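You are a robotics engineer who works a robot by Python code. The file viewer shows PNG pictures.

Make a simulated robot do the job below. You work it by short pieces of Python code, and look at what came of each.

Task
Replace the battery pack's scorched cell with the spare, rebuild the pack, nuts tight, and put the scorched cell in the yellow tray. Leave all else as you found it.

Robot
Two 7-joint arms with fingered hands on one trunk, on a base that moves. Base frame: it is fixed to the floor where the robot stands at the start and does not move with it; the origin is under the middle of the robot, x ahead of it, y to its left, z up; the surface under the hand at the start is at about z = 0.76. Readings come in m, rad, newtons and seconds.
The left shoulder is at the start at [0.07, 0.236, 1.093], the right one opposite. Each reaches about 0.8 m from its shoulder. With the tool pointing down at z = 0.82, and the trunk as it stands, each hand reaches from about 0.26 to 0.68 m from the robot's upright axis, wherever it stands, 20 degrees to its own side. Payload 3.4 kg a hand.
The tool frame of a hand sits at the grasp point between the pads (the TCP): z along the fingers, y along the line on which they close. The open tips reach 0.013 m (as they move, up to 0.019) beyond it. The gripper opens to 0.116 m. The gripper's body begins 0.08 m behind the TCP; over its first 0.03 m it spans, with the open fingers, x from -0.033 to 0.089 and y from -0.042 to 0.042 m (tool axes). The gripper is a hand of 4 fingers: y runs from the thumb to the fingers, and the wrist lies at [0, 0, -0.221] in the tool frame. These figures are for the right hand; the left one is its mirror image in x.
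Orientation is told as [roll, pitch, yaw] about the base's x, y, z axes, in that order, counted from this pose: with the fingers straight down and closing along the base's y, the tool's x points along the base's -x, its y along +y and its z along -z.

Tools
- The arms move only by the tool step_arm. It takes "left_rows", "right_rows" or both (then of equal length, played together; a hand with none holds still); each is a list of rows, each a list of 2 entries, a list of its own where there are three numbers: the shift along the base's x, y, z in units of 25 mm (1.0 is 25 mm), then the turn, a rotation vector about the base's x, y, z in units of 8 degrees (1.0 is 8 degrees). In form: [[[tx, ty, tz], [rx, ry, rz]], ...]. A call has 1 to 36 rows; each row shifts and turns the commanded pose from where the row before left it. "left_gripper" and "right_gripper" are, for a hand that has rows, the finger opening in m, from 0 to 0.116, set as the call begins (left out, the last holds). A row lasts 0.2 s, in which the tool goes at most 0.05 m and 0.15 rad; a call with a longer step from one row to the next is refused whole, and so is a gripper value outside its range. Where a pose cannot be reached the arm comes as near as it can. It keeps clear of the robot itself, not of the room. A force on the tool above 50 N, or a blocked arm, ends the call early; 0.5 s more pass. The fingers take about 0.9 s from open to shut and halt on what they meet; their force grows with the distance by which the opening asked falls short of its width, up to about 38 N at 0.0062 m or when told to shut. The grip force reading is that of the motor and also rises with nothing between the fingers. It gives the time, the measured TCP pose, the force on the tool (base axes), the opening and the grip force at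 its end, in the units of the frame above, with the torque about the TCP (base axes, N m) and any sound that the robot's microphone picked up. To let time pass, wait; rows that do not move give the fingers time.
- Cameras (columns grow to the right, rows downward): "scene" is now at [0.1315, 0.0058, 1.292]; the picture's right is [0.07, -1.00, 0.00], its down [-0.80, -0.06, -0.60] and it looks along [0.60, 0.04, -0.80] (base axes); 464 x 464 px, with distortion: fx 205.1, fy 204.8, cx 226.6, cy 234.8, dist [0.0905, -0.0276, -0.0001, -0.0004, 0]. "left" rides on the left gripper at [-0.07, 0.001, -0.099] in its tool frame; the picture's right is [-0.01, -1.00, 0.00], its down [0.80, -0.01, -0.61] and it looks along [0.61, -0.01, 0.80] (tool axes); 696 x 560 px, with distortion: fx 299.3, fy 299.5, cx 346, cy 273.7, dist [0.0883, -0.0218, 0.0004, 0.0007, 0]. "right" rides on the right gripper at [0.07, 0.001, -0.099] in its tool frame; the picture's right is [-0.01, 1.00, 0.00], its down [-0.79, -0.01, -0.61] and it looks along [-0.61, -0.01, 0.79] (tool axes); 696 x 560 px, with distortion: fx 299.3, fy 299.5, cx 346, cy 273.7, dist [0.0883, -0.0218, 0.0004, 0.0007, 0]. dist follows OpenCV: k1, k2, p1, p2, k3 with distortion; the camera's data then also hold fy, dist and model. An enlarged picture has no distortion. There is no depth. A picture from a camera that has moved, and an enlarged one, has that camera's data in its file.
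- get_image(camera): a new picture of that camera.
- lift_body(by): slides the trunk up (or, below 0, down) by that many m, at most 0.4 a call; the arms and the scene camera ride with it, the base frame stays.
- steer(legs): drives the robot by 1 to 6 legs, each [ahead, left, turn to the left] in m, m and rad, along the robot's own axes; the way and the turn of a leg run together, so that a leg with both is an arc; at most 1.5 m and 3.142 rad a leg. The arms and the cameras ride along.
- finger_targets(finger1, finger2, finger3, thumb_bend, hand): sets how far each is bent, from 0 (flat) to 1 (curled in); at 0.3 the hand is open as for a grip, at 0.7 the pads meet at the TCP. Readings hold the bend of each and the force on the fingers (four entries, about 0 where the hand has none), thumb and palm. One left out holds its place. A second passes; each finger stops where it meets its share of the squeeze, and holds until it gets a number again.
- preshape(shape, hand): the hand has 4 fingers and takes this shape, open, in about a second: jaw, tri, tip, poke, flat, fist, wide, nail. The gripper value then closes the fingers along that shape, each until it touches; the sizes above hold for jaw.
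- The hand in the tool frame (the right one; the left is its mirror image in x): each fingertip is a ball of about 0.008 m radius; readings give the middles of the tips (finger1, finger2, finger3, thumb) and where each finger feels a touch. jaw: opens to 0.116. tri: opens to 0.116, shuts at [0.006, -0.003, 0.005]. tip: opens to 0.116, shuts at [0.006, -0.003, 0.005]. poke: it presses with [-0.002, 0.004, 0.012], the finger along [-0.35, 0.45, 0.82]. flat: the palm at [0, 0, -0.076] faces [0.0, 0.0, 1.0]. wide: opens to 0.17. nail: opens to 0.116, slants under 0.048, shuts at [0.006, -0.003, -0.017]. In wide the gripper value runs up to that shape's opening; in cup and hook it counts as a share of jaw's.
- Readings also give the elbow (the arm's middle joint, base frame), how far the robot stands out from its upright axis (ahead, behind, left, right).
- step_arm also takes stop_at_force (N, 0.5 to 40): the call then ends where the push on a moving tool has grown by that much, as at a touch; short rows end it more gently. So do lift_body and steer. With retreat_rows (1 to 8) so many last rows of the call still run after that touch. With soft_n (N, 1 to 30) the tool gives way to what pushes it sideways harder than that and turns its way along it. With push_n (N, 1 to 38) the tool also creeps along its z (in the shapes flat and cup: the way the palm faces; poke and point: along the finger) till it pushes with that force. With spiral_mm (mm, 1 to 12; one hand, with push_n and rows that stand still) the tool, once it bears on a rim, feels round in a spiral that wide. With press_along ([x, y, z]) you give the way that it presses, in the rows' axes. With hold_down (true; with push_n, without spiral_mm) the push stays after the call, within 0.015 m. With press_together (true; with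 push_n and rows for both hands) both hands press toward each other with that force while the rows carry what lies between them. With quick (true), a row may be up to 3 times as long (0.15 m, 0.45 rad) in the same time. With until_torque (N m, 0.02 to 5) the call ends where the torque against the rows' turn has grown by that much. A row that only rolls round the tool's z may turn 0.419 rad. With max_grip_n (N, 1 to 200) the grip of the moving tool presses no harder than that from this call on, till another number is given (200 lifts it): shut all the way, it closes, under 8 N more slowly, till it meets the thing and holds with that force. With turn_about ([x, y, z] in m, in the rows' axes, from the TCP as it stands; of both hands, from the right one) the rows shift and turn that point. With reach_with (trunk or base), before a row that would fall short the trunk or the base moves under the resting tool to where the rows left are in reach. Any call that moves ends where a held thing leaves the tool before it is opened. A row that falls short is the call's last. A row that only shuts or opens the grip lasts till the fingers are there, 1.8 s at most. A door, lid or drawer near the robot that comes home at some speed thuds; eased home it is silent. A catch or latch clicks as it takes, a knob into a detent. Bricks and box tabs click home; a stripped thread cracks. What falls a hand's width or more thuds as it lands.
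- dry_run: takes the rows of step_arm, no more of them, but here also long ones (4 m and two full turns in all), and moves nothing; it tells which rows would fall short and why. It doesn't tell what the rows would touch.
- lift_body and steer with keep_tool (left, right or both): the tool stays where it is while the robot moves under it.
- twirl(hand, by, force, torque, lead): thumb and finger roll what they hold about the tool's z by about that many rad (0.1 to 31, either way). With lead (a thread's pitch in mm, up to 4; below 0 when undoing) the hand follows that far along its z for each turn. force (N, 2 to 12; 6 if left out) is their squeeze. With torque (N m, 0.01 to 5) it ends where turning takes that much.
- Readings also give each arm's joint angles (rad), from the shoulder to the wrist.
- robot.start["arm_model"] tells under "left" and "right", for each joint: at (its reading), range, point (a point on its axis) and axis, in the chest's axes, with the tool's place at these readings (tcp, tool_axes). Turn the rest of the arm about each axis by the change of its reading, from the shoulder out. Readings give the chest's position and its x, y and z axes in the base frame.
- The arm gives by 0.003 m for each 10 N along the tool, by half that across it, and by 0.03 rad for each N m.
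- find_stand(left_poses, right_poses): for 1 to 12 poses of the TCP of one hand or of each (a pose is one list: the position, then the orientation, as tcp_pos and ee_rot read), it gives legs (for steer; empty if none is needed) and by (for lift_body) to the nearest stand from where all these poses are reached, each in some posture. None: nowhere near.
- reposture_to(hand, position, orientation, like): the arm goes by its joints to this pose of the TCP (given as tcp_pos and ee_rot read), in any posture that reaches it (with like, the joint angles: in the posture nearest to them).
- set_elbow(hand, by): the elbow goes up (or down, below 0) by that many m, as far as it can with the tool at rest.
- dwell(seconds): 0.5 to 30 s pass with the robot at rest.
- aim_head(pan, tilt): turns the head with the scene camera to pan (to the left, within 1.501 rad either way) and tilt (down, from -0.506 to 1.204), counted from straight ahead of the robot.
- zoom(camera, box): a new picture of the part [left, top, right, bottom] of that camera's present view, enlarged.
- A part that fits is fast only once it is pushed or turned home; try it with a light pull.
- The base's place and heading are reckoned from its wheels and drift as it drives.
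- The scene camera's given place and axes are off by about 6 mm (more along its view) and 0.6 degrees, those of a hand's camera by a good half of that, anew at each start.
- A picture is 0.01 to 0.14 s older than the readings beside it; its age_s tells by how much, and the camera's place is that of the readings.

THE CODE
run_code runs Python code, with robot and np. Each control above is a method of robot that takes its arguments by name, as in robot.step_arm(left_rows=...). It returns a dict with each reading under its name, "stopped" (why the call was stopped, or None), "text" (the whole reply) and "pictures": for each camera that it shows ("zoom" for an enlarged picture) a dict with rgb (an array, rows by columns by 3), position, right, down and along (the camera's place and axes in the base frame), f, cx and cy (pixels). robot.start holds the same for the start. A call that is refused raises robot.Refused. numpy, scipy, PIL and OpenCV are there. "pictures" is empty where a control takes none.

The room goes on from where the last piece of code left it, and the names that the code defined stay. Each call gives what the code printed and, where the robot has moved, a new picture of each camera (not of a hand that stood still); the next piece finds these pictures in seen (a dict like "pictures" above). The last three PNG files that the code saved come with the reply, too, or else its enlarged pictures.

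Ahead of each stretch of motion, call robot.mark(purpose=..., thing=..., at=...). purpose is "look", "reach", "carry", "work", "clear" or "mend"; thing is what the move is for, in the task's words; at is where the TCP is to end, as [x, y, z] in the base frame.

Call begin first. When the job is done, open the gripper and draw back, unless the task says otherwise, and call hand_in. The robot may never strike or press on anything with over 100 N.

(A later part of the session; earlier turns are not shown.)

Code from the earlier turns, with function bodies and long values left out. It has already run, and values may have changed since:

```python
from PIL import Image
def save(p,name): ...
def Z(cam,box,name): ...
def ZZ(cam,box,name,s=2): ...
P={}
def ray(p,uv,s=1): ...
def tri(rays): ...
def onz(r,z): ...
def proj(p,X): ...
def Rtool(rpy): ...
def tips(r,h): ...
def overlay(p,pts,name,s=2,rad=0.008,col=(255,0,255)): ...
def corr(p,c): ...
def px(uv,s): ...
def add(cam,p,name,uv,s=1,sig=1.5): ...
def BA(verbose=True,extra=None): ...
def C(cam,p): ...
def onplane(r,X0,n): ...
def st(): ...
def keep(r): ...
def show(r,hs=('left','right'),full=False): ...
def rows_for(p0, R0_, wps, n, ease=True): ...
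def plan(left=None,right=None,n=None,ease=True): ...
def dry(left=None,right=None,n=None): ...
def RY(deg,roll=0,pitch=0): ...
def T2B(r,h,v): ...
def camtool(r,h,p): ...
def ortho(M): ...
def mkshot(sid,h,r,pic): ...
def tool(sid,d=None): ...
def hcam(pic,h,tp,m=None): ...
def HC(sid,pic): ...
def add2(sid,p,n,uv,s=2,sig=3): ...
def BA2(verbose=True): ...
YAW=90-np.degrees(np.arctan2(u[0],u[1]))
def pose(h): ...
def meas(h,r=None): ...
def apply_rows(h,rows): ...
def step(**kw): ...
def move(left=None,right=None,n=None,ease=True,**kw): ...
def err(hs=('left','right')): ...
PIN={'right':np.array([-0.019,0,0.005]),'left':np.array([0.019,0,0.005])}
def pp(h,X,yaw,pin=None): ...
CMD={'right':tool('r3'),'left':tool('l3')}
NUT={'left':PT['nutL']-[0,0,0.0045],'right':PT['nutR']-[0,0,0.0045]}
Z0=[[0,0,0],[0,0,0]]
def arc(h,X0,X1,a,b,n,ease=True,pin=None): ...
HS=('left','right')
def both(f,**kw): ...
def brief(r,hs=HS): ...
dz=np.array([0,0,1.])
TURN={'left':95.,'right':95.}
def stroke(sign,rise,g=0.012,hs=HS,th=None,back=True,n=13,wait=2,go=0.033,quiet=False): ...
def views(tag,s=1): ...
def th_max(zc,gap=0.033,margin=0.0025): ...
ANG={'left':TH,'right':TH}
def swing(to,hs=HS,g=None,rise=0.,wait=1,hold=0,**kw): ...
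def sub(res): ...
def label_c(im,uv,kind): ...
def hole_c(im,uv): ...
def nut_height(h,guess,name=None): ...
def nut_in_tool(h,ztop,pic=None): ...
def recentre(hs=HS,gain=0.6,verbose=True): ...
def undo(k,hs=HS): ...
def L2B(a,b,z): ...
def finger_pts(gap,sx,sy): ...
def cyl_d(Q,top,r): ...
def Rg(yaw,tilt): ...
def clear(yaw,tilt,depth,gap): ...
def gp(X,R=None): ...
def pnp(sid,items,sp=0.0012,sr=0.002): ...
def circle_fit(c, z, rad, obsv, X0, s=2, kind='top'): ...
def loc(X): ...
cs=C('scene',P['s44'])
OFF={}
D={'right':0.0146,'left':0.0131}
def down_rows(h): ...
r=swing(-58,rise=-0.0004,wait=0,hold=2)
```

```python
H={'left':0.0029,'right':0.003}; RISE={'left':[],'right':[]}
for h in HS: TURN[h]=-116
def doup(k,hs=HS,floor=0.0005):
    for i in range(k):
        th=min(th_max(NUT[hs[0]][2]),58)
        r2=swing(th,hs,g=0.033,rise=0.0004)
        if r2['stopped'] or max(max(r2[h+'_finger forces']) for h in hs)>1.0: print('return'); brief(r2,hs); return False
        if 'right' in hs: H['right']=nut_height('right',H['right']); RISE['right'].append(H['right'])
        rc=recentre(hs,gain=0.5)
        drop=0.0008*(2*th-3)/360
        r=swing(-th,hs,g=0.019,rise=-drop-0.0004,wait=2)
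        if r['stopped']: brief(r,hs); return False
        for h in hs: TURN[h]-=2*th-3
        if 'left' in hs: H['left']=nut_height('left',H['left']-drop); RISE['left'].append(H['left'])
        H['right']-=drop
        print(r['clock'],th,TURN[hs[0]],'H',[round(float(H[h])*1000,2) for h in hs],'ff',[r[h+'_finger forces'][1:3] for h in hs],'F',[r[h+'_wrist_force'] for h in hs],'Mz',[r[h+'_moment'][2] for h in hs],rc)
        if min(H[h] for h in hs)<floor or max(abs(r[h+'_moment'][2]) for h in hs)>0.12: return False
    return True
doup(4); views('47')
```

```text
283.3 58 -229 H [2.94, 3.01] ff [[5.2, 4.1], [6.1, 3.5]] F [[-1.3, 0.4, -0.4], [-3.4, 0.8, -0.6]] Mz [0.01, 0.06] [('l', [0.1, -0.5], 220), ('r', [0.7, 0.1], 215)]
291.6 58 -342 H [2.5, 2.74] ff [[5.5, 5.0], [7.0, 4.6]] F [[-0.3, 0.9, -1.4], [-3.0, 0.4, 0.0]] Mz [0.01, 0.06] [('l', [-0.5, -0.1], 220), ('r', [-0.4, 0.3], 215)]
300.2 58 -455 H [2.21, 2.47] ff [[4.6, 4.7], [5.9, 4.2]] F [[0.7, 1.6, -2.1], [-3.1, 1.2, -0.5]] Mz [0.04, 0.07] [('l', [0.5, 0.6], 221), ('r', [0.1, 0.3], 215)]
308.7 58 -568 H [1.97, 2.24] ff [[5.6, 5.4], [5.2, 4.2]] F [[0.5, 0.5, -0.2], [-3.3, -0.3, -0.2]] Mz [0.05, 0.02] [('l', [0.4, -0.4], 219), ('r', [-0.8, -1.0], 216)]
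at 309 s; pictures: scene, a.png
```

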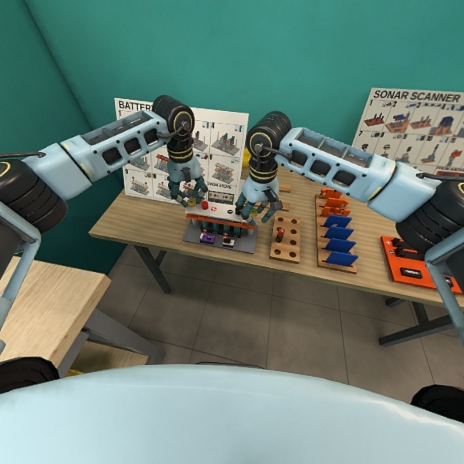

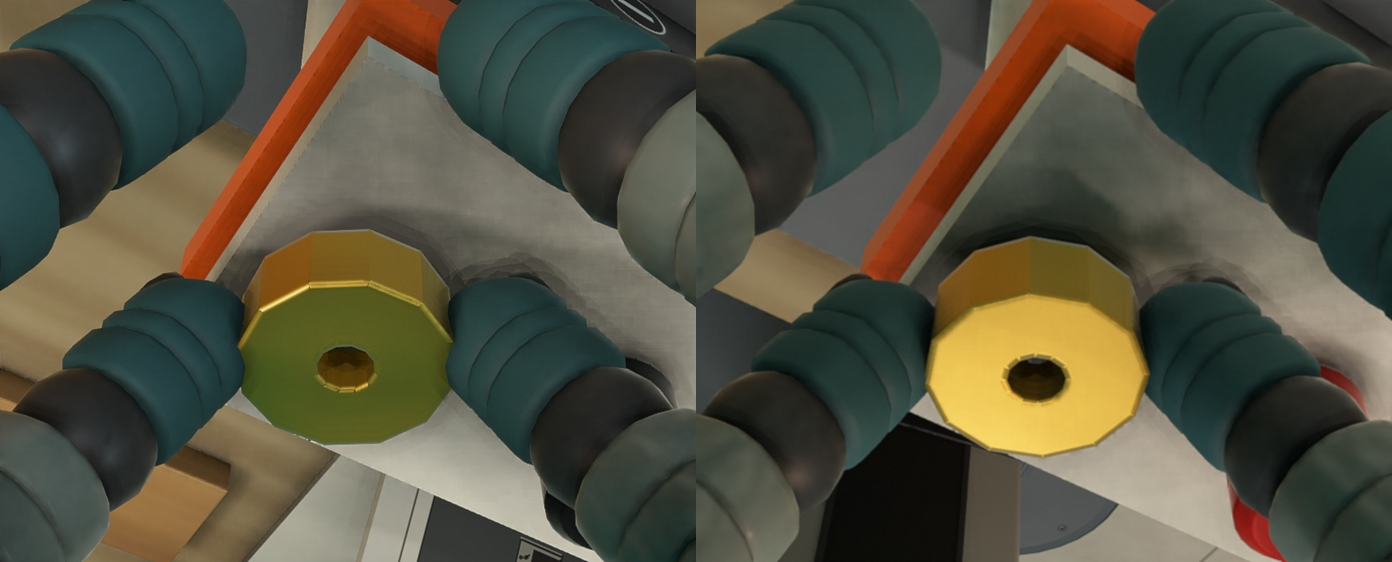

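```python
EOFF={'left':np.zeros(3),'right':np.array([-0.0007,0.0001,0])}
def swing(to,hs=HS,g=None,rise=0.,wait=1,hold=0,step_deg=8.45,**kw):
    n=max(1,int(np.ceil(max(abs(to-ANG[h]) for h in hs)/step_deg)))
    rows={h+'_rows':[Z0]*wait+arc(h,NUT[h]+EOFF[h]*(58-ANG[h])/116,NUT[h]+dz*rise+EOFF[h]*(58-to)/116,YAW+ANG[h],YAW+to,n,ease=False)+[Z0]*hold for h in hs}
    if g is not None: rows.update({h+'_gripper':g for h in hs})
    r=step(**rows,**kw)
    for h in hs:
        if not r['stopped']: ANG[h]=to; NUT[h]=NUT[h]+dz*rise
        else: ANG[h]=np.degrees(r[h+'_ee_rot'][2])-YAW
    return r
doup(7,floor=0.00045); views('48')
```

```text
317.3 58 -681 H [1.7, 2.02] ff [[6.1, 4.2], [5.6, 4.4]] F [[-2.4, 0.6, -0.3], [-2.4, 0.8, 1.0]] Mz [-0.01, 0.03] [('l', [0.3, -0.8], 222), ('r', [0.5, 0.5], 216)]
326.0 58 -794 H [1.45, 1.76] ff [[4.9, 5.5], [6.5, 3.5]] F [[-0.4, -0.4, -0.5], [-3.8, 1.4, 0.1]] Mz [0.04, 0.11] [('l', [0.4, 0.2], 222), ('r', [0.1, 0.6], 213)]
335.2 58 -907 H [1.19, 1.46] ff [[5.1, 4.3], [6.0, 4.0]] F [[-1.0, 0.6, -1.4], [-0.7, 2.1, -1.2]] Mz [-0.03, 0.09] [('l', [-0.5, 0.4], 220), ('r', [-0.5, -0.1], 214)]
343.5 58 -1020 H [0.86, 1.2] ff [[5.1, 6.2], [6.4, 3.9]] F [[0.2, -1.5, -1.6], [-4.6, 1.5, -1.2]] Mz [0.06, 0.06] [('l', [-0.2, -0.6], 221), ('r', [0.9, 0.2], 216)]
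352.8 58 -1133 H [0.64, 0.96] ff [[5.9, 4.2], [6.1, 4.7]] F [[-2.4, 1.0, -1.1], [-2.6, 0.8, 0.9]] Mz [0.01, 0.03] [('l', [1.2, 0.4], 221), ('r', [-0.0, -0.1], 216)]
361.3 58 -1246 H [0.32, 0.71] ff [[5.4, 5.9], [6.3, 4.4]] F [[0.0, -1.3, 1.1], [-0.9, 1.6, -1.8]] Mz [0.03, 0.06] [('l', [-0.8, 0.6], 219), ('r', [-0.0, -0.2], 216)]
at 361 s; pictures: scene, a.png
```

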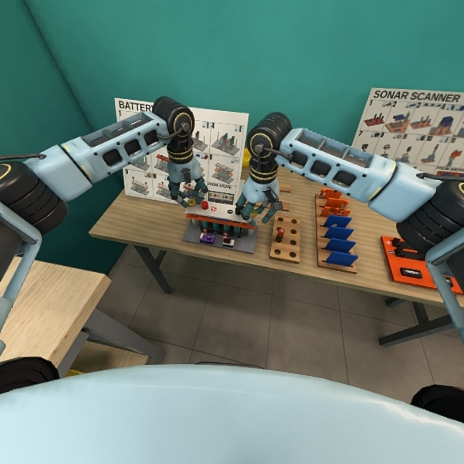

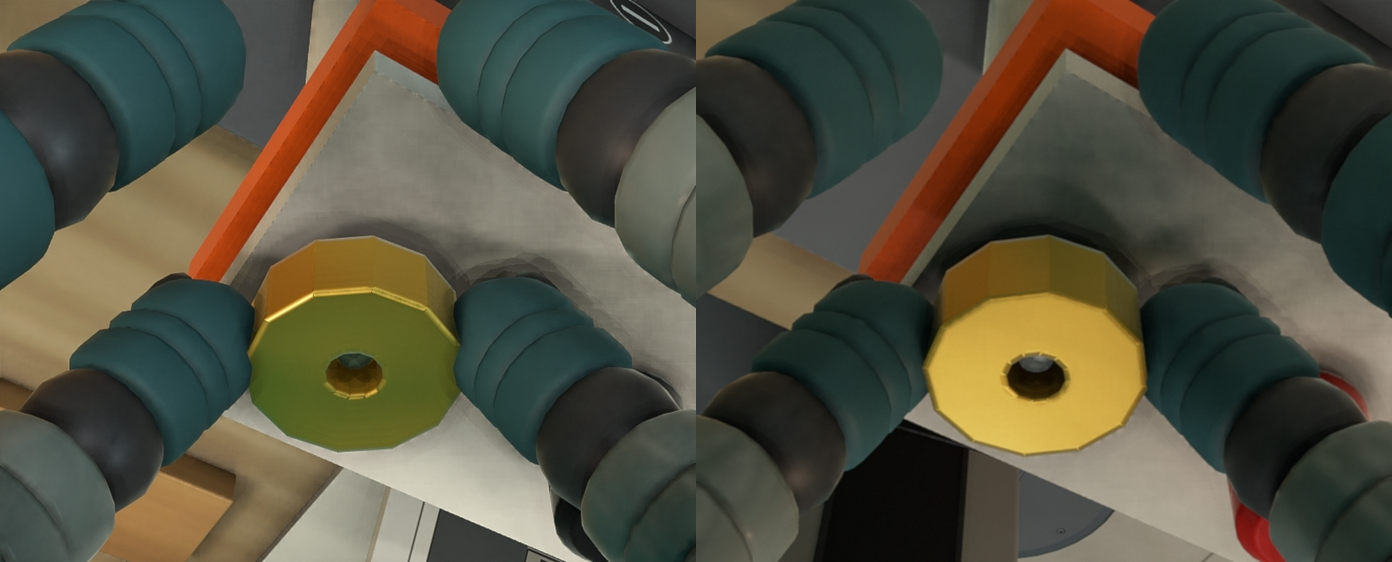

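```python
def tq(r,h):
    d=Rtool(r[h+'_ee_rot'])@PIN[h]; F=np.array(r.get(h+'_mean force',r[h+'_wrist_force']))
    return round(float(r[h+'_moment'][2]-np.cross(d,F)[2]),3)
doup(1,floor=-1); print([tq(st(),h) for h in HS]); views('49')
```

```text
369.8 57 -1357 H [0.31, 0.4] ff [[5.5, 4.5], [5.8, 4.1]] F [[-3.4, -0.4, -0.6], [-2.0, 0.9, -0.8]] Mz [0.03, 0.05] [('l', [1.6, -1.2], 223), ('r', [0.3, 0.3], 217)]
[0.038, 0.044]
at 370 s; pictures: scene, a.png
```

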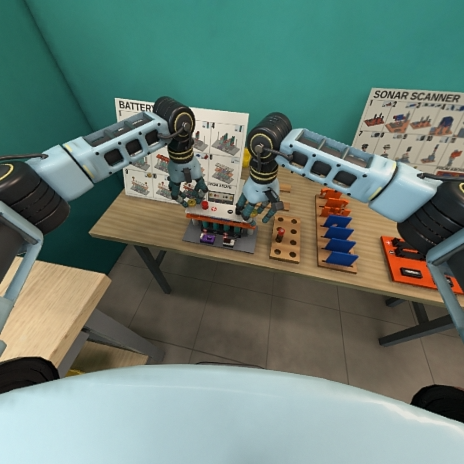

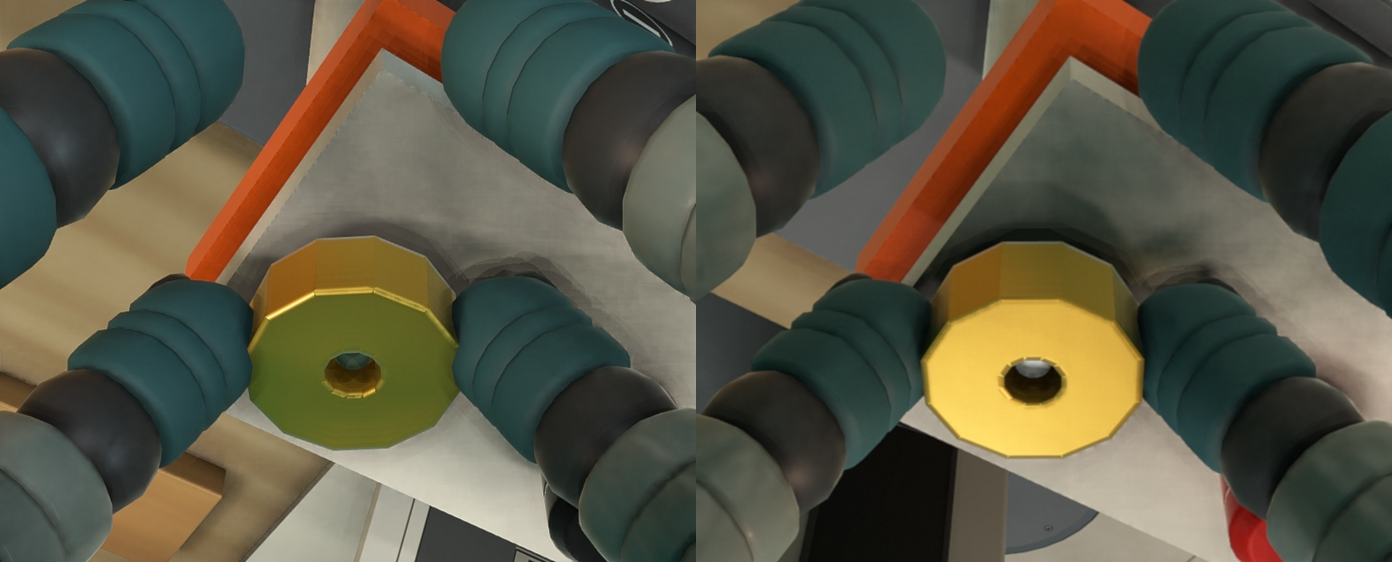

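```python
r2=swing(57,g=0.033,rise=0.0004); brief(r2)
H['right']=nut_height('right',H['right']); print(H,recentre(gain=0.5))
r=step(**{h+'_rows':arc(h,NUT[h],NUT[h],YAW+57,YAW+57,1)+[Z0]*3 for h in HS},left_gripper=0.012,right_gripper=0.012,max_grip_n=24); brief(r); print([tq(r,h) for h in HS])
views('50'); Image.open('a.png').save('b.png')
r=swing(-57,rise=-0.0002,wait=0,step_deg=4.5,until_torque=0.2); brief(r); print(ANG,[tq(r,h) for h in HS])
views('51')
```

```text
t 373.6 None | l F[-0.6, -0.3, -0.4] M[0.0, 0.04, -0.01] ff[0.0, 0.0, 0.0, 0.1] o0.0328 z0.8695 | r F[-0.2, -0.3, 0.1] M[-0.01, -0.02, -0.02] ff[0.0, 0.0, 0.0, 0.0] o0.0336 z0.872
{'left': np.float64(0.000307299858894882), 'right': np.float64(0.0007227858878144053)} [('l', [-0.0, 0.0], 222), ('r', [-0.9, 0.0], 215)]
t 379.4 None | l F[-2.2, 1.4, -1.5] M[0.02, 0.04, 0.02] ff[0.1, 21.5, 21.2, 0.0] o0.0165 z0.8688 | r F[1.4, -2.0, -0.9] M[-0.02, -0.03, 0.0] ff[0.1, 20.1, 19.0, 0.0] o0.016 z0.87
[0.021, -0.007]
t 385.2 None | l F[-1.5, 2.1, -0.6] M[0.03, 0.03, 0.02] ff[0.0, 23.3, 20.2, 0.1] o0.0165 z0.8702 | r F[-3.2, -1.5, -1.4] M[0.01, 0.05, 0.03] ff[0.0, 20.0, 20.0, 0.0] o0.016 z0.8704
{'left': -57, 'right': -57} [0.068, 0.032]
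at 385 s; pictures: scene, right, b.png, a.png
```

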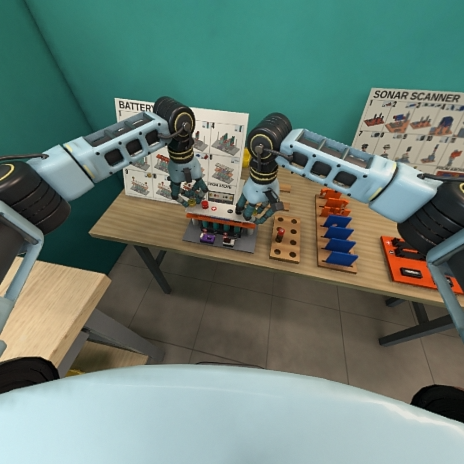

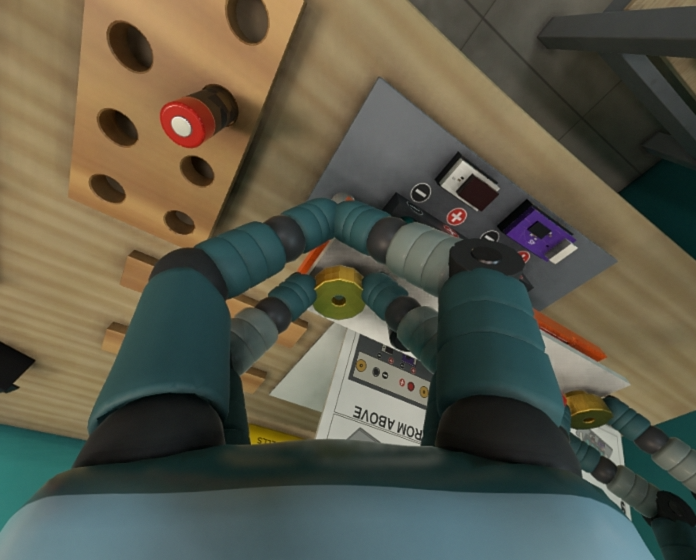

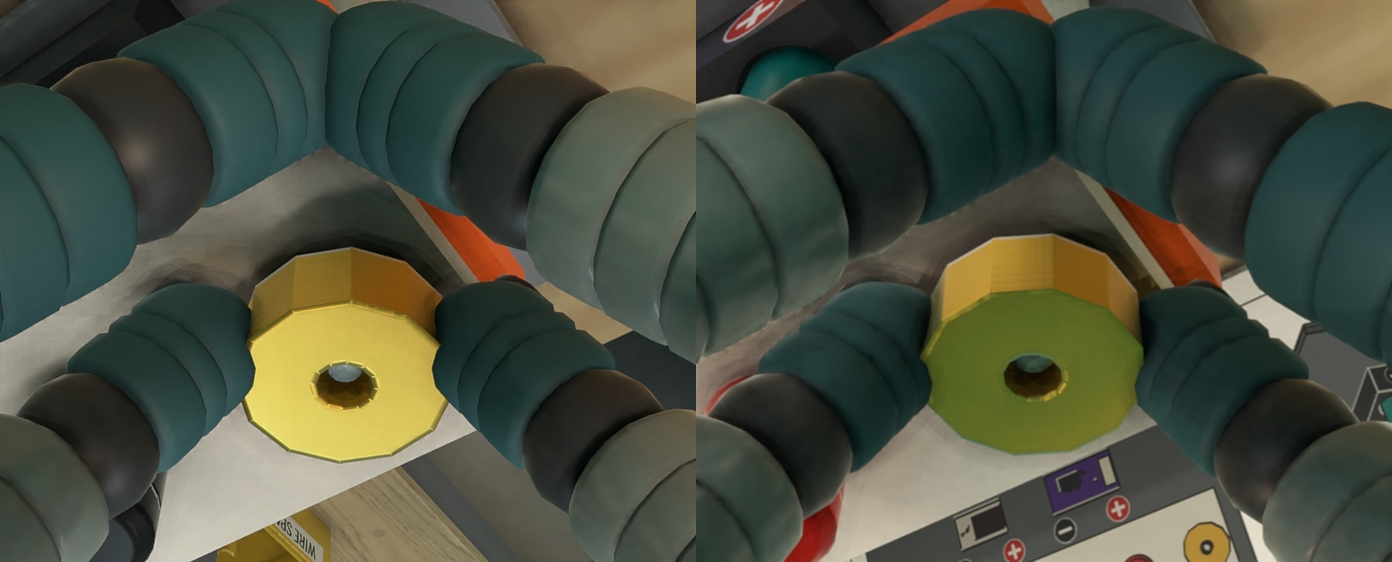

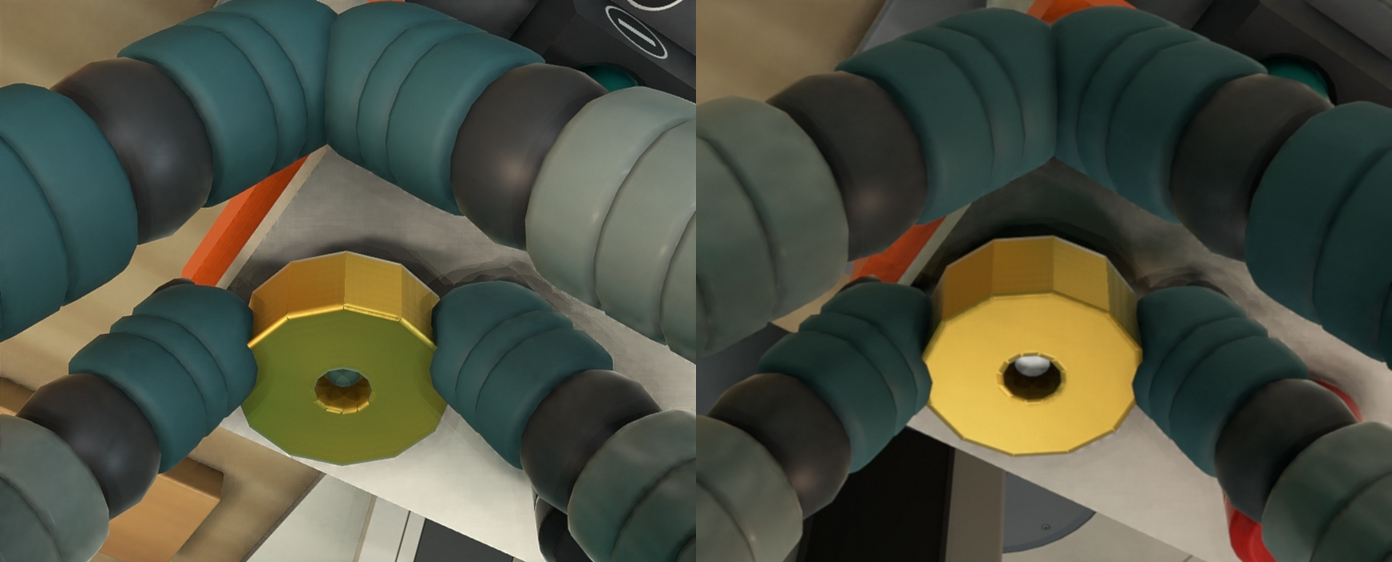

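```python
def firm(hs=HS,lim=0.2,start=57):
    r2=swing(start,hs,g=0.033,rise=0.0002,wait=2)
    if r2['stopped']: brief(r2,hs); return r2
    if 'right' in hs: H['right']=nut_height('right',H['right'])
    print(H,recentre(hs,gain=0.5))
    r=step(**{h+'_rows':arc(h,NUT[h],NUT[h],YAW+start,YAW+start,1)+[Z0]*3 for h in hs},**{h+'_gripper':0.012 for h in hs},max_grip_n=24); brief(r); print([tq(r,h) for h in HS])
    views('50'); Image.open('a.png').save('b.png')
    r=swing(-57,hs,rise=-0.0002,wait=0,step_deg=4.5,until_torque=lim); brief(r); print(ANG,[tq(r,h) for h in HS])
    views('51'); return r
H['left']=nut_height('left',0.0)
r=firm()
```

```text
{'left': np.float64(-1.3551947115836414e-05), 'right': np.float64(0.0006718968578648381)} [('l', [-1.0, -0.2], 222), ('r', [-0.1, -0.2], 213)]
t 396.1 None | l F[0.2, -0.9, -0.4] M[0.01, 0.02, 0.02] ff[0.0, 19.8, 19.4, 0.0] o0.0155 z0.8694 | r F[1.6, -1.0, -1.0] M[-0.04, -0.08, 0.02] ff[0.1, 20.6, 21.2, 0.0] o0.0169 z0.8708
[0.031, 0.024]
t 402.2 None | l F[-3.7, -2.1, -0.8] M[0.02, 0.03, 0.09] ff[0.0, 20.1, 18.1, 0.0] o0.0154 z0.8693 | r F[-3.6, -0.8, 0.6] M[-0.01, -0.03, 0.09] ff[0.0, 22.4, 21.4, 0.0] o0.0168 z0.8716
{'left': -57, 'right': -57} [0.082, 0.076]
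at 402 s; pictures: scene, b.png, a.png
```

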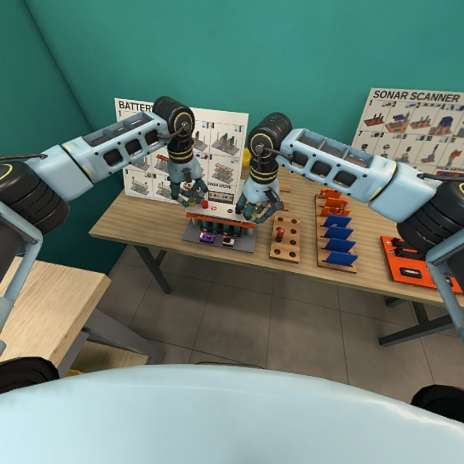

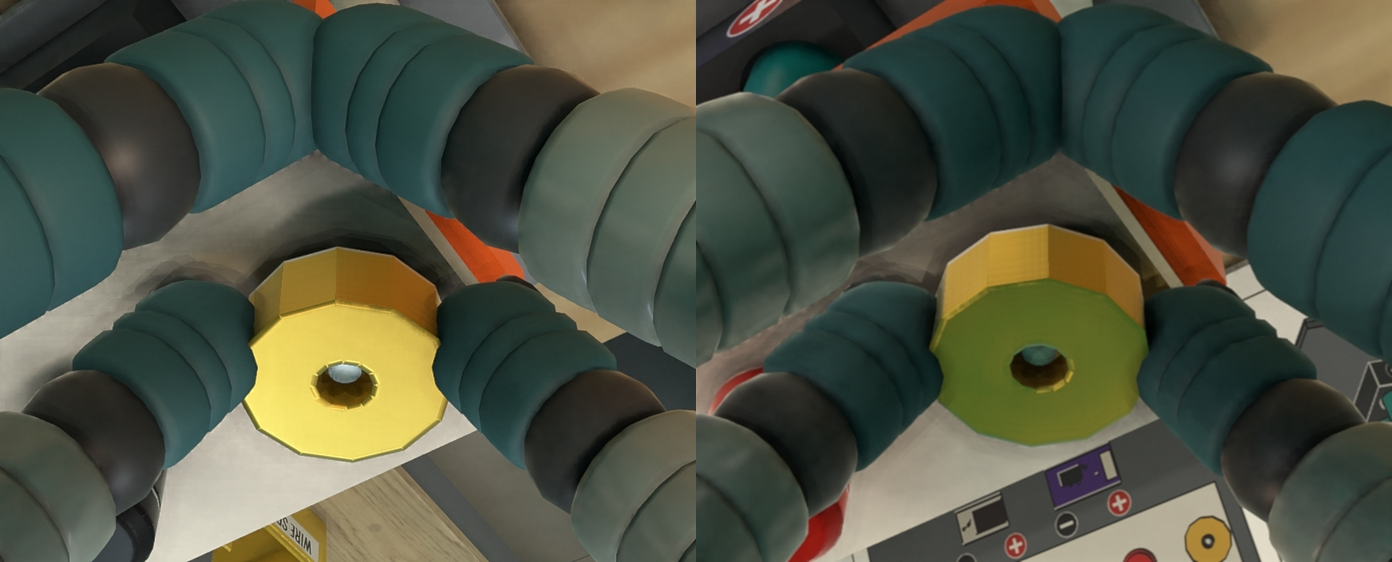

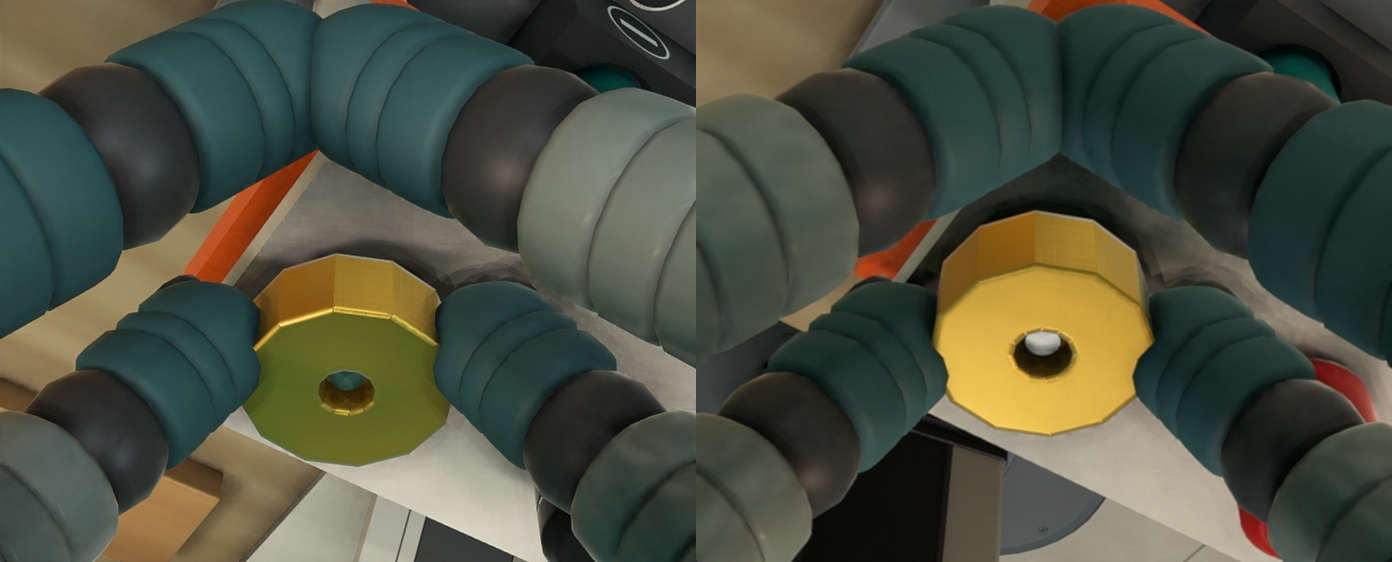

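```python
def avg_tq(n=12):
    M={h:[] for h in HS};F={h:[] for h in HS}
    for i in range(n):
        r=robot.get_image(camera='scene')
        if 'left_moment' not in r: print('no readings',r.keys()); return
        for h in HS: M[h].append(r[h+'_moment']);F[h].append(r[h+'_wrist_force'])
    for h in HS:
        m=np.mean(M[h],0);f=np.mean(F[h],0); d=Rtool(st()[h+'_ee_rot'])@PIN[h]
        print(h,'M',m,'sd',np.std(M[h],0),'F',f,'about nut',m-np.cross(d,f))
avg_tq()
show(st(),full=True)
print('left H',nut_height('left',0.0,'b.png')*1000)
```

```text
no readings dict_keys(['stopped', 'text', 'taken', 'pictures'])
t 402.2 stopped None
left pos [0.5714, 0.1407, 0.8693] rot [0.004, -0.004, 0.414] F [-3.7, -2.1, -0.8] M [0.02, 0.03, 0.09] open 0.0154 grip 20.7 ff [0.0, 20.1, 18.1, 0.0, 0.0, 0.1]
   tips [[-0.0185, 0.0033, -0.0001], [0.0188, 0.0174, 0.0051], [0.0179, -0.0175, 0.004], [-0.019, -0.0072, 0.001]] q [1.452, 0.438, -1.393, 1.21, -1.721, 1.653, -0.4] elbow [0.3279, 0.3273, 1.0752] bend [0.73, 0.64, 0.63, 0.67]
right pos [0.5059, -0.0569, 0.8716] rot [0.0, -0.002, 0.413] F [-3.6, -0.8, 0.6] M [-0.01, -0.03, 0.09] open 0.0168 grip 23.9 ff [0.0, 22.4, 21.4, 0.0, 0.1, 0.0]
   tips [[0.0192, 0.0026, -0.0006], [-0.0188, 0.0178, 0.0039], [-0.0192, -0.0175, 0.0042], [0.0177, -0.0067, 0.0006]] q [1.41, 0.367, -1.374, 1.457, -1.738, 1.688, 2.225] elbow [0.3324, -0.3077, 1.0614] bend [0.74, 0.64, 0.64, 0.66]
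  * left joints allow a turn about the tool's z of [2.443, -3.491]
  * right joints allow a turn about the tool's z of [0.698, -5.236]
  * left_mean force [0.7, -1.46, -0.66]
  * right_mean force [2.05, -1.63, -1.08]
  * fingers rolled 0.0
  * strokes 0
  * left_touch [None, [0.017, 0.0124, 0.0052], [0.0177, -0.0129, 0.0045], None]
  * right_touch [None, [-0.02, 0.0117, 0.0043], [-0.0187, -0.0132, 0.0033], None]
  * stopped in row 6 (right hand) the force on the tool changed by as much as was asked; the commanded pose now lies on the row's line, as far along as the tool got
  * stopped in row 9 (right hand) the force on the tool changed by as much as was asked; the commanded pose now lies on the row's line, as far along as the tool got
  * stopped in row 10 (right hand) the force on the tool changed by as much as was asked; the commanded pose now lies on the row's line, as far along as the tool got
left H 0.1221813659691852
at 402 s; pictures: b.png
```

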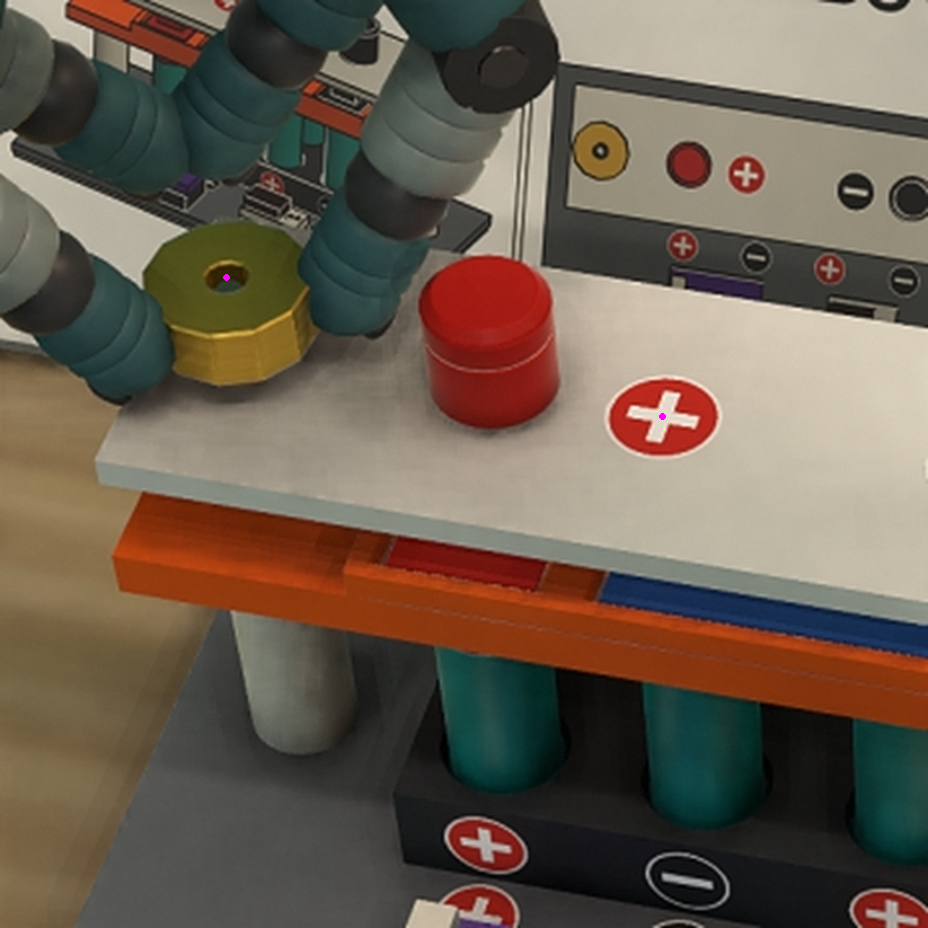

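```python
def crop(p,c,half=45,s=7):
    x,y=int(c[0]),int(c[1]); return np.array(Image.fromarray(p['rgb'][y-half:y+half,x-half:x+half]).resize((2*half*s,2*half*s),Image.BICUBIC))
a=np.hstack([crop(P['r3'],(336,379)),crop(P['r51'],(346,393))]); b=np.hstack([crop(P['l3'],(334,380)),crop(P['l51'],(348,354))])
Image.fromarray(np.vstack([a,b])).save('a.png')
P['s52']=ZZ('scene',[180,187,262,269],'b.png',2)
```

```text
at 402 s; pictures: a.png, b.png
```

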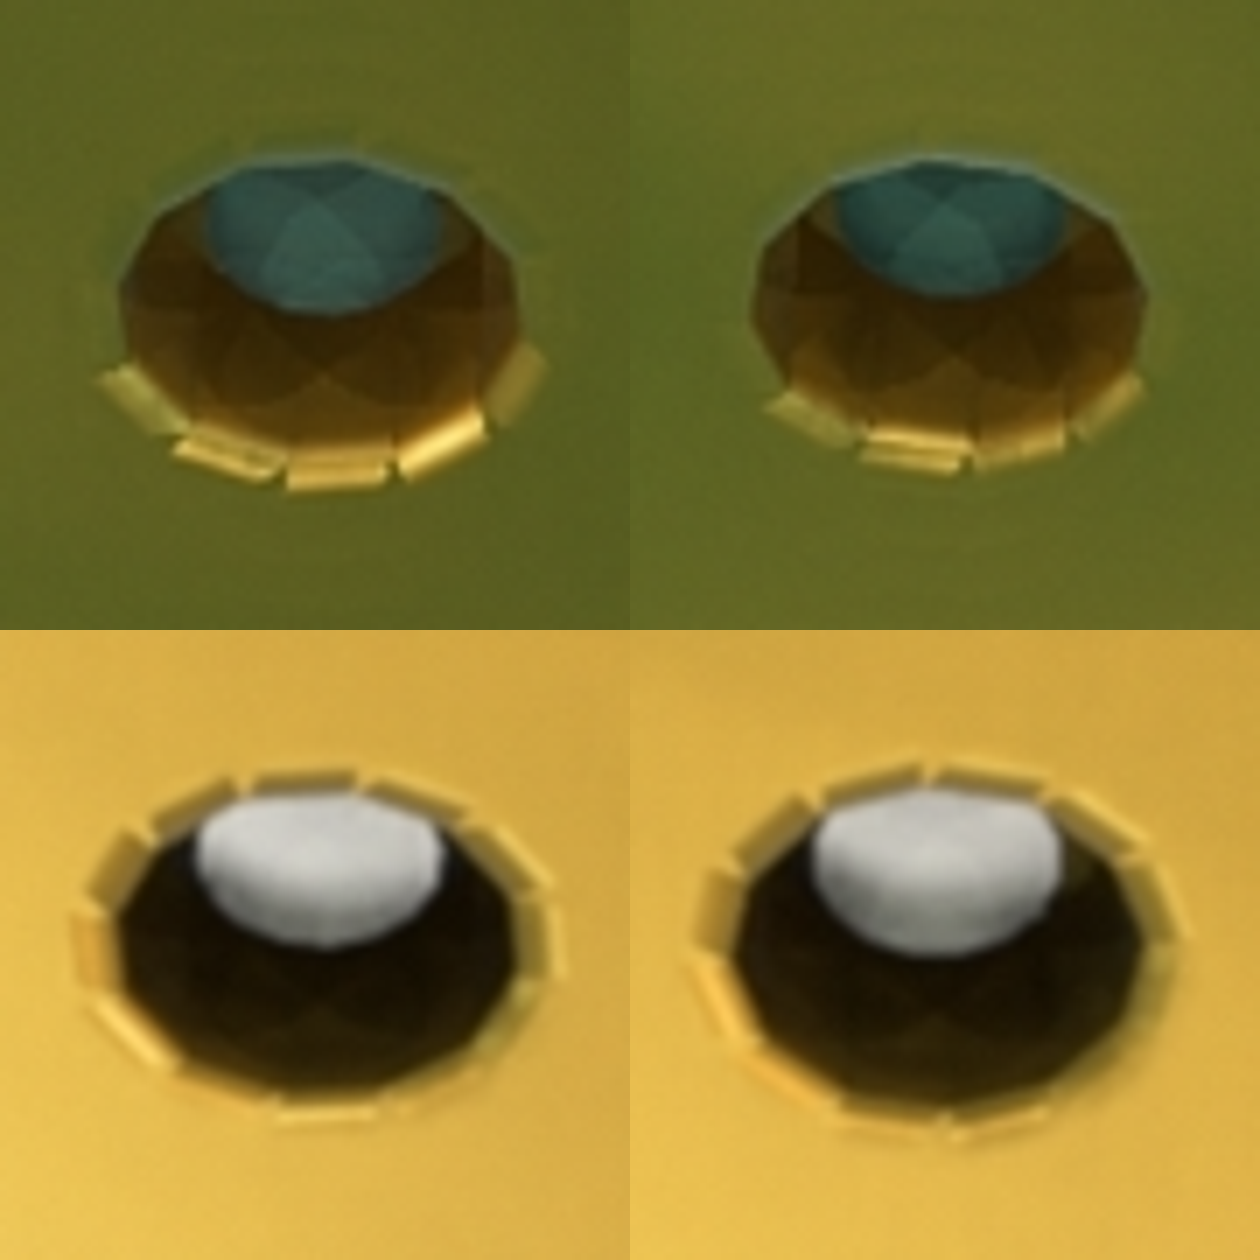

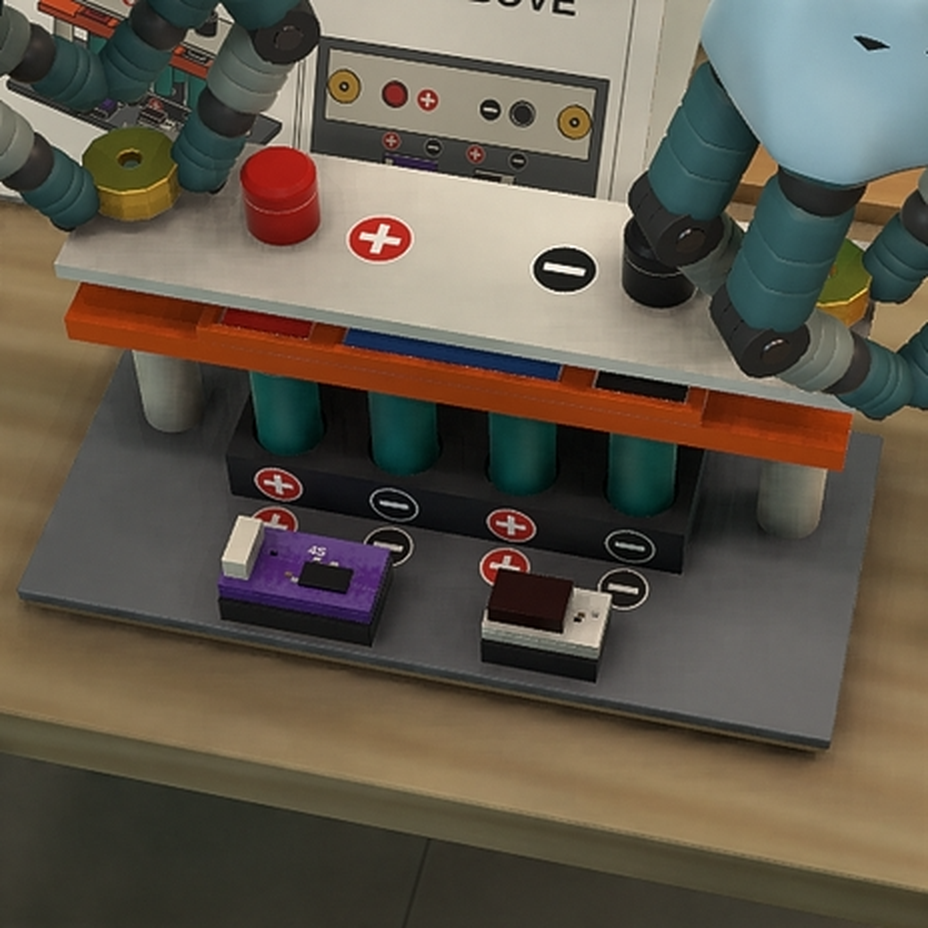

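```python
H={'left':0.0,'right':0.00025}
r2=swing(57,g=0.033,rise=0.0002,wait=2); brief(r2)
print(recentre(gain=1.0))
r=step(**{h+'_rows':arc(h,NUT[h],NUT[h],YAW+57,YAW+57,1) for h in HS})
print(recentre(gain=0.0)); views('53'); Image.open('a.png').save('c.png')
r=step(**{h+'_rows':[Z0]*3 for h in HS},left_gripper=0.012,right_gripper=0.012,max_grip_n=24); brief(r); print([tq(r,h) for h in HS])
views('54'); Image.open('a.png').save('b.png')
r=swing(42,wait=0,step_deg=3.8,hold=2,until_torque=0.25); brief(r); print(ANG,[tq(r,h) for h in HS],[r.get(h+'_mean force') for h in HS])
views('55')
```

```text
t 406.6 None | l F[0.6, 0.2, -0.2] M[0.02, 0.01, 0.02] ff[0.0, 0.0, 0.1, 0.1] o0.0342 z0.8713 | r F[-0.3, -0.3, 1.0] M[0.0, 0.02, 0.01] ff[0.0, 0.1, 0.1, 0.1] o0.0332 z0.8703
[('l', [0.3, -1.3], 217), ('r', [-0.3, -2.3], 214)]
[('l', [-0.3, -0.4], 219), ('r', [0.3, 0.4], 213)]
t 412.7 None | l F[-0.6, -1.0, -1.2] M[0.04, 0.07, -0.02] ff[0.0, 22.1, 21.4, 0.1] o0.017 z0.8702 | r F[-0.6, -0.4, -0.2] M[-0.01, 0.01, -0.02] ff[0.0, 20.0, 19.0, 0.0] o0.0153 z0.8699
[-0.01, -0.037]
t 414.4 None | l F[-0.3, 0.6, 0.4] M[-0.03, 0.01, 0.14] ff[0.0, 23.3, 22.6, 0.0] o0.0169 z0.8698 | r F[0.4, -4.7, -1.0] M[-0.04, -0.01, 0.17] ff[0.0, 21.1, 18.8, 0.0] o0.0153 z0.8707
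{'left': 42, 'right': 42} [0.168, 0.133] [[-1.96, 0.34, 0.64], [0.03, -3.7, -0.81]]
at 414 s; pictures: scene, right, left, c.png, b.png, a.png
```

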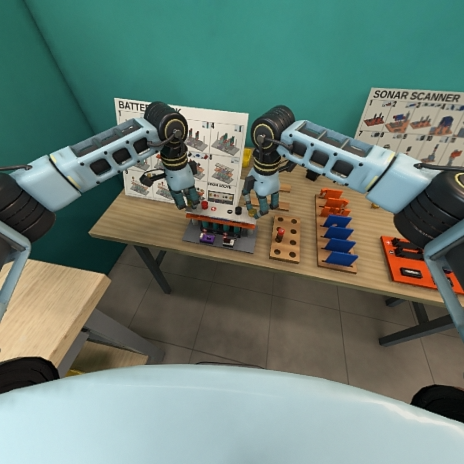

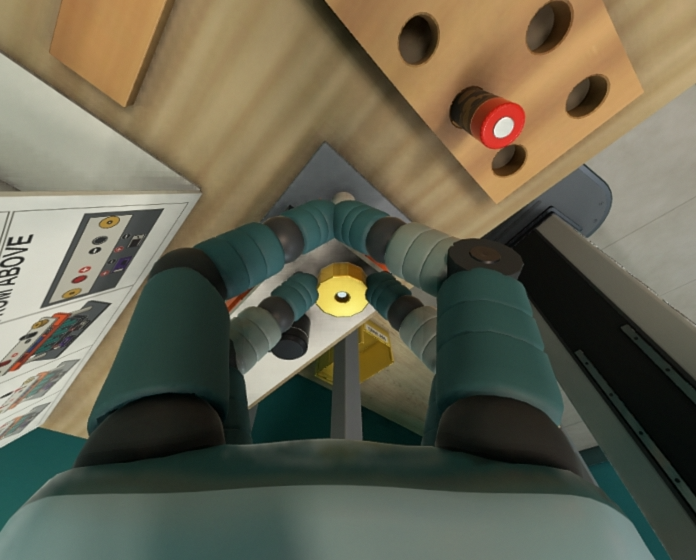

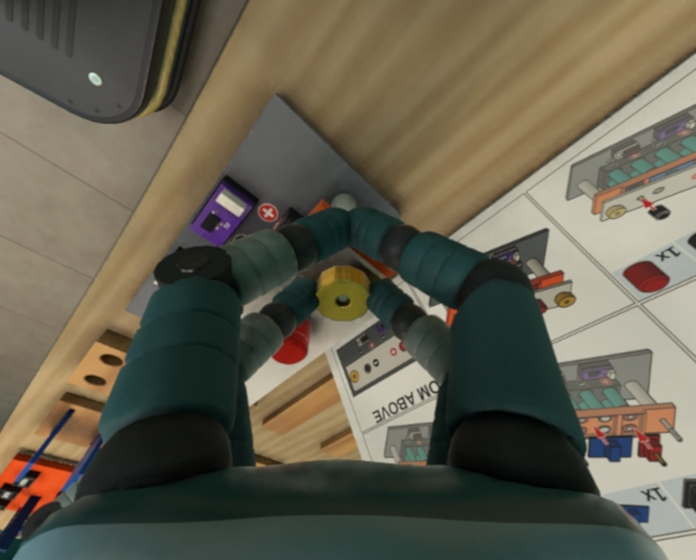

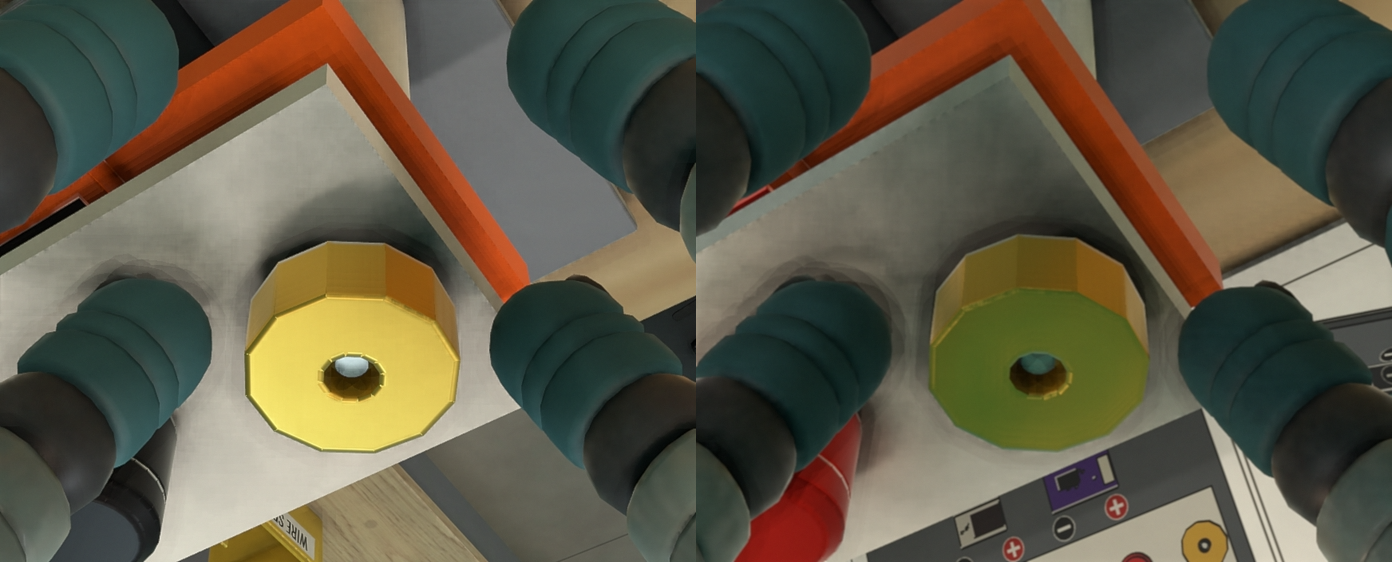

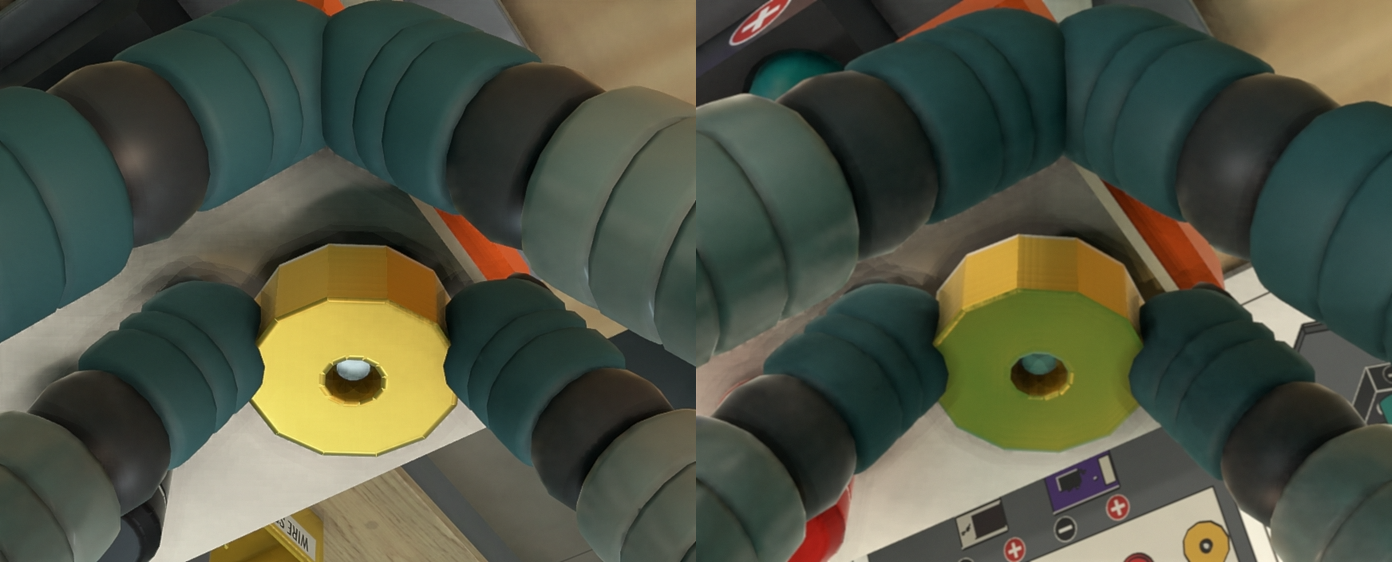

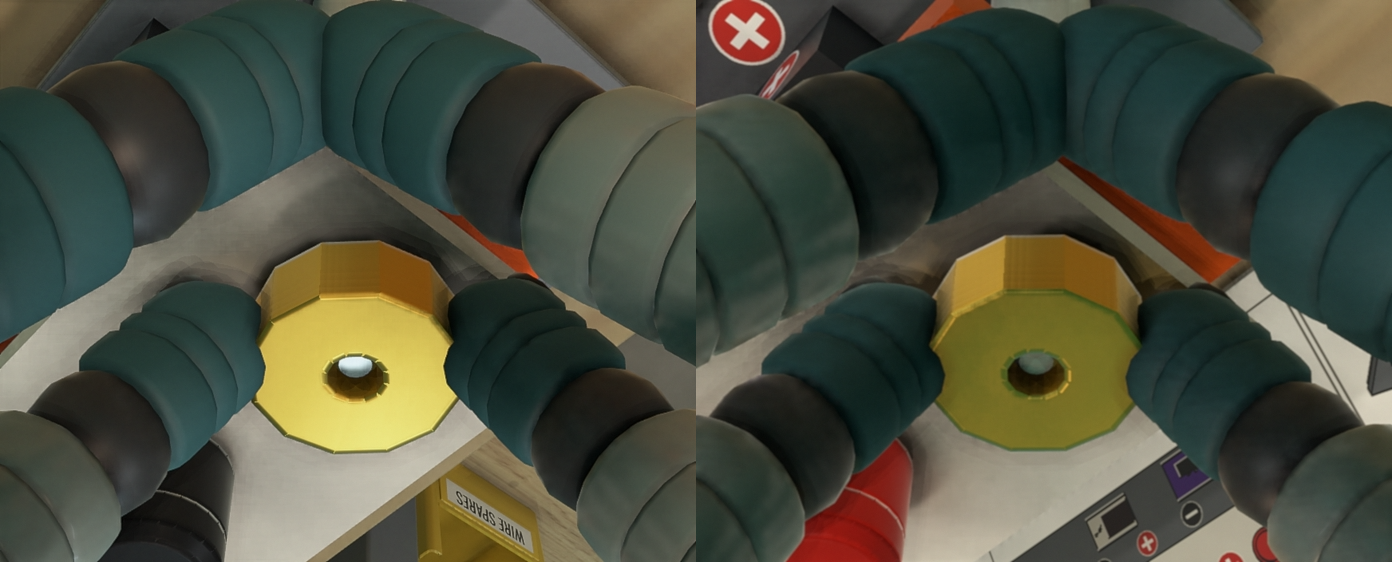

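```python
r=swing(30,wait=0,step_deg=3.1,hold=2,until_torque=0.25); brief(r); print(ANG,[tq(r,h) for h in HS],[r.get(h+'_mean force') for h in HS]); print(r['text'][-300:])
views('56')
```

```text
t 415.7 None | l F[-3.9, -0.6, 1.4] M[-0.07, 0.07, 0.08] ff[0.1, 25.0, 21.4, 0.1] o0.0169 z0.8686 | r F[-0.6, -1.6, -0.5] M[0.01, 0.05, 0.21] ff[0.0, 20.9, 19.4, 0.0] o0.0153 z0.8707
{'left': 30, 'right': 30} [0.139, 0.187] [[-3.2, -0.32, 0.46], [-0.65, -1.62, -1.11]]
 of: [2.443, -3.491]
trunk travel left (down, up): [-0.605, 0.335]
robot x, y, heading: [0.0006, -0.0, -0.0]
stands out: [0.612, 0.263, 0.423, 0.371]
chest position: [0.0035, -0.0002, 1.0984]
chest axes: [[1.0, 0.0, -0.0028], [0.0, 1.0, 0.0003], [0.0028, -0.0003, 1.0]]
head pan, tilt: [0.068, 0.925]
at 416 s; pictures: scene, right, left, a.png
```

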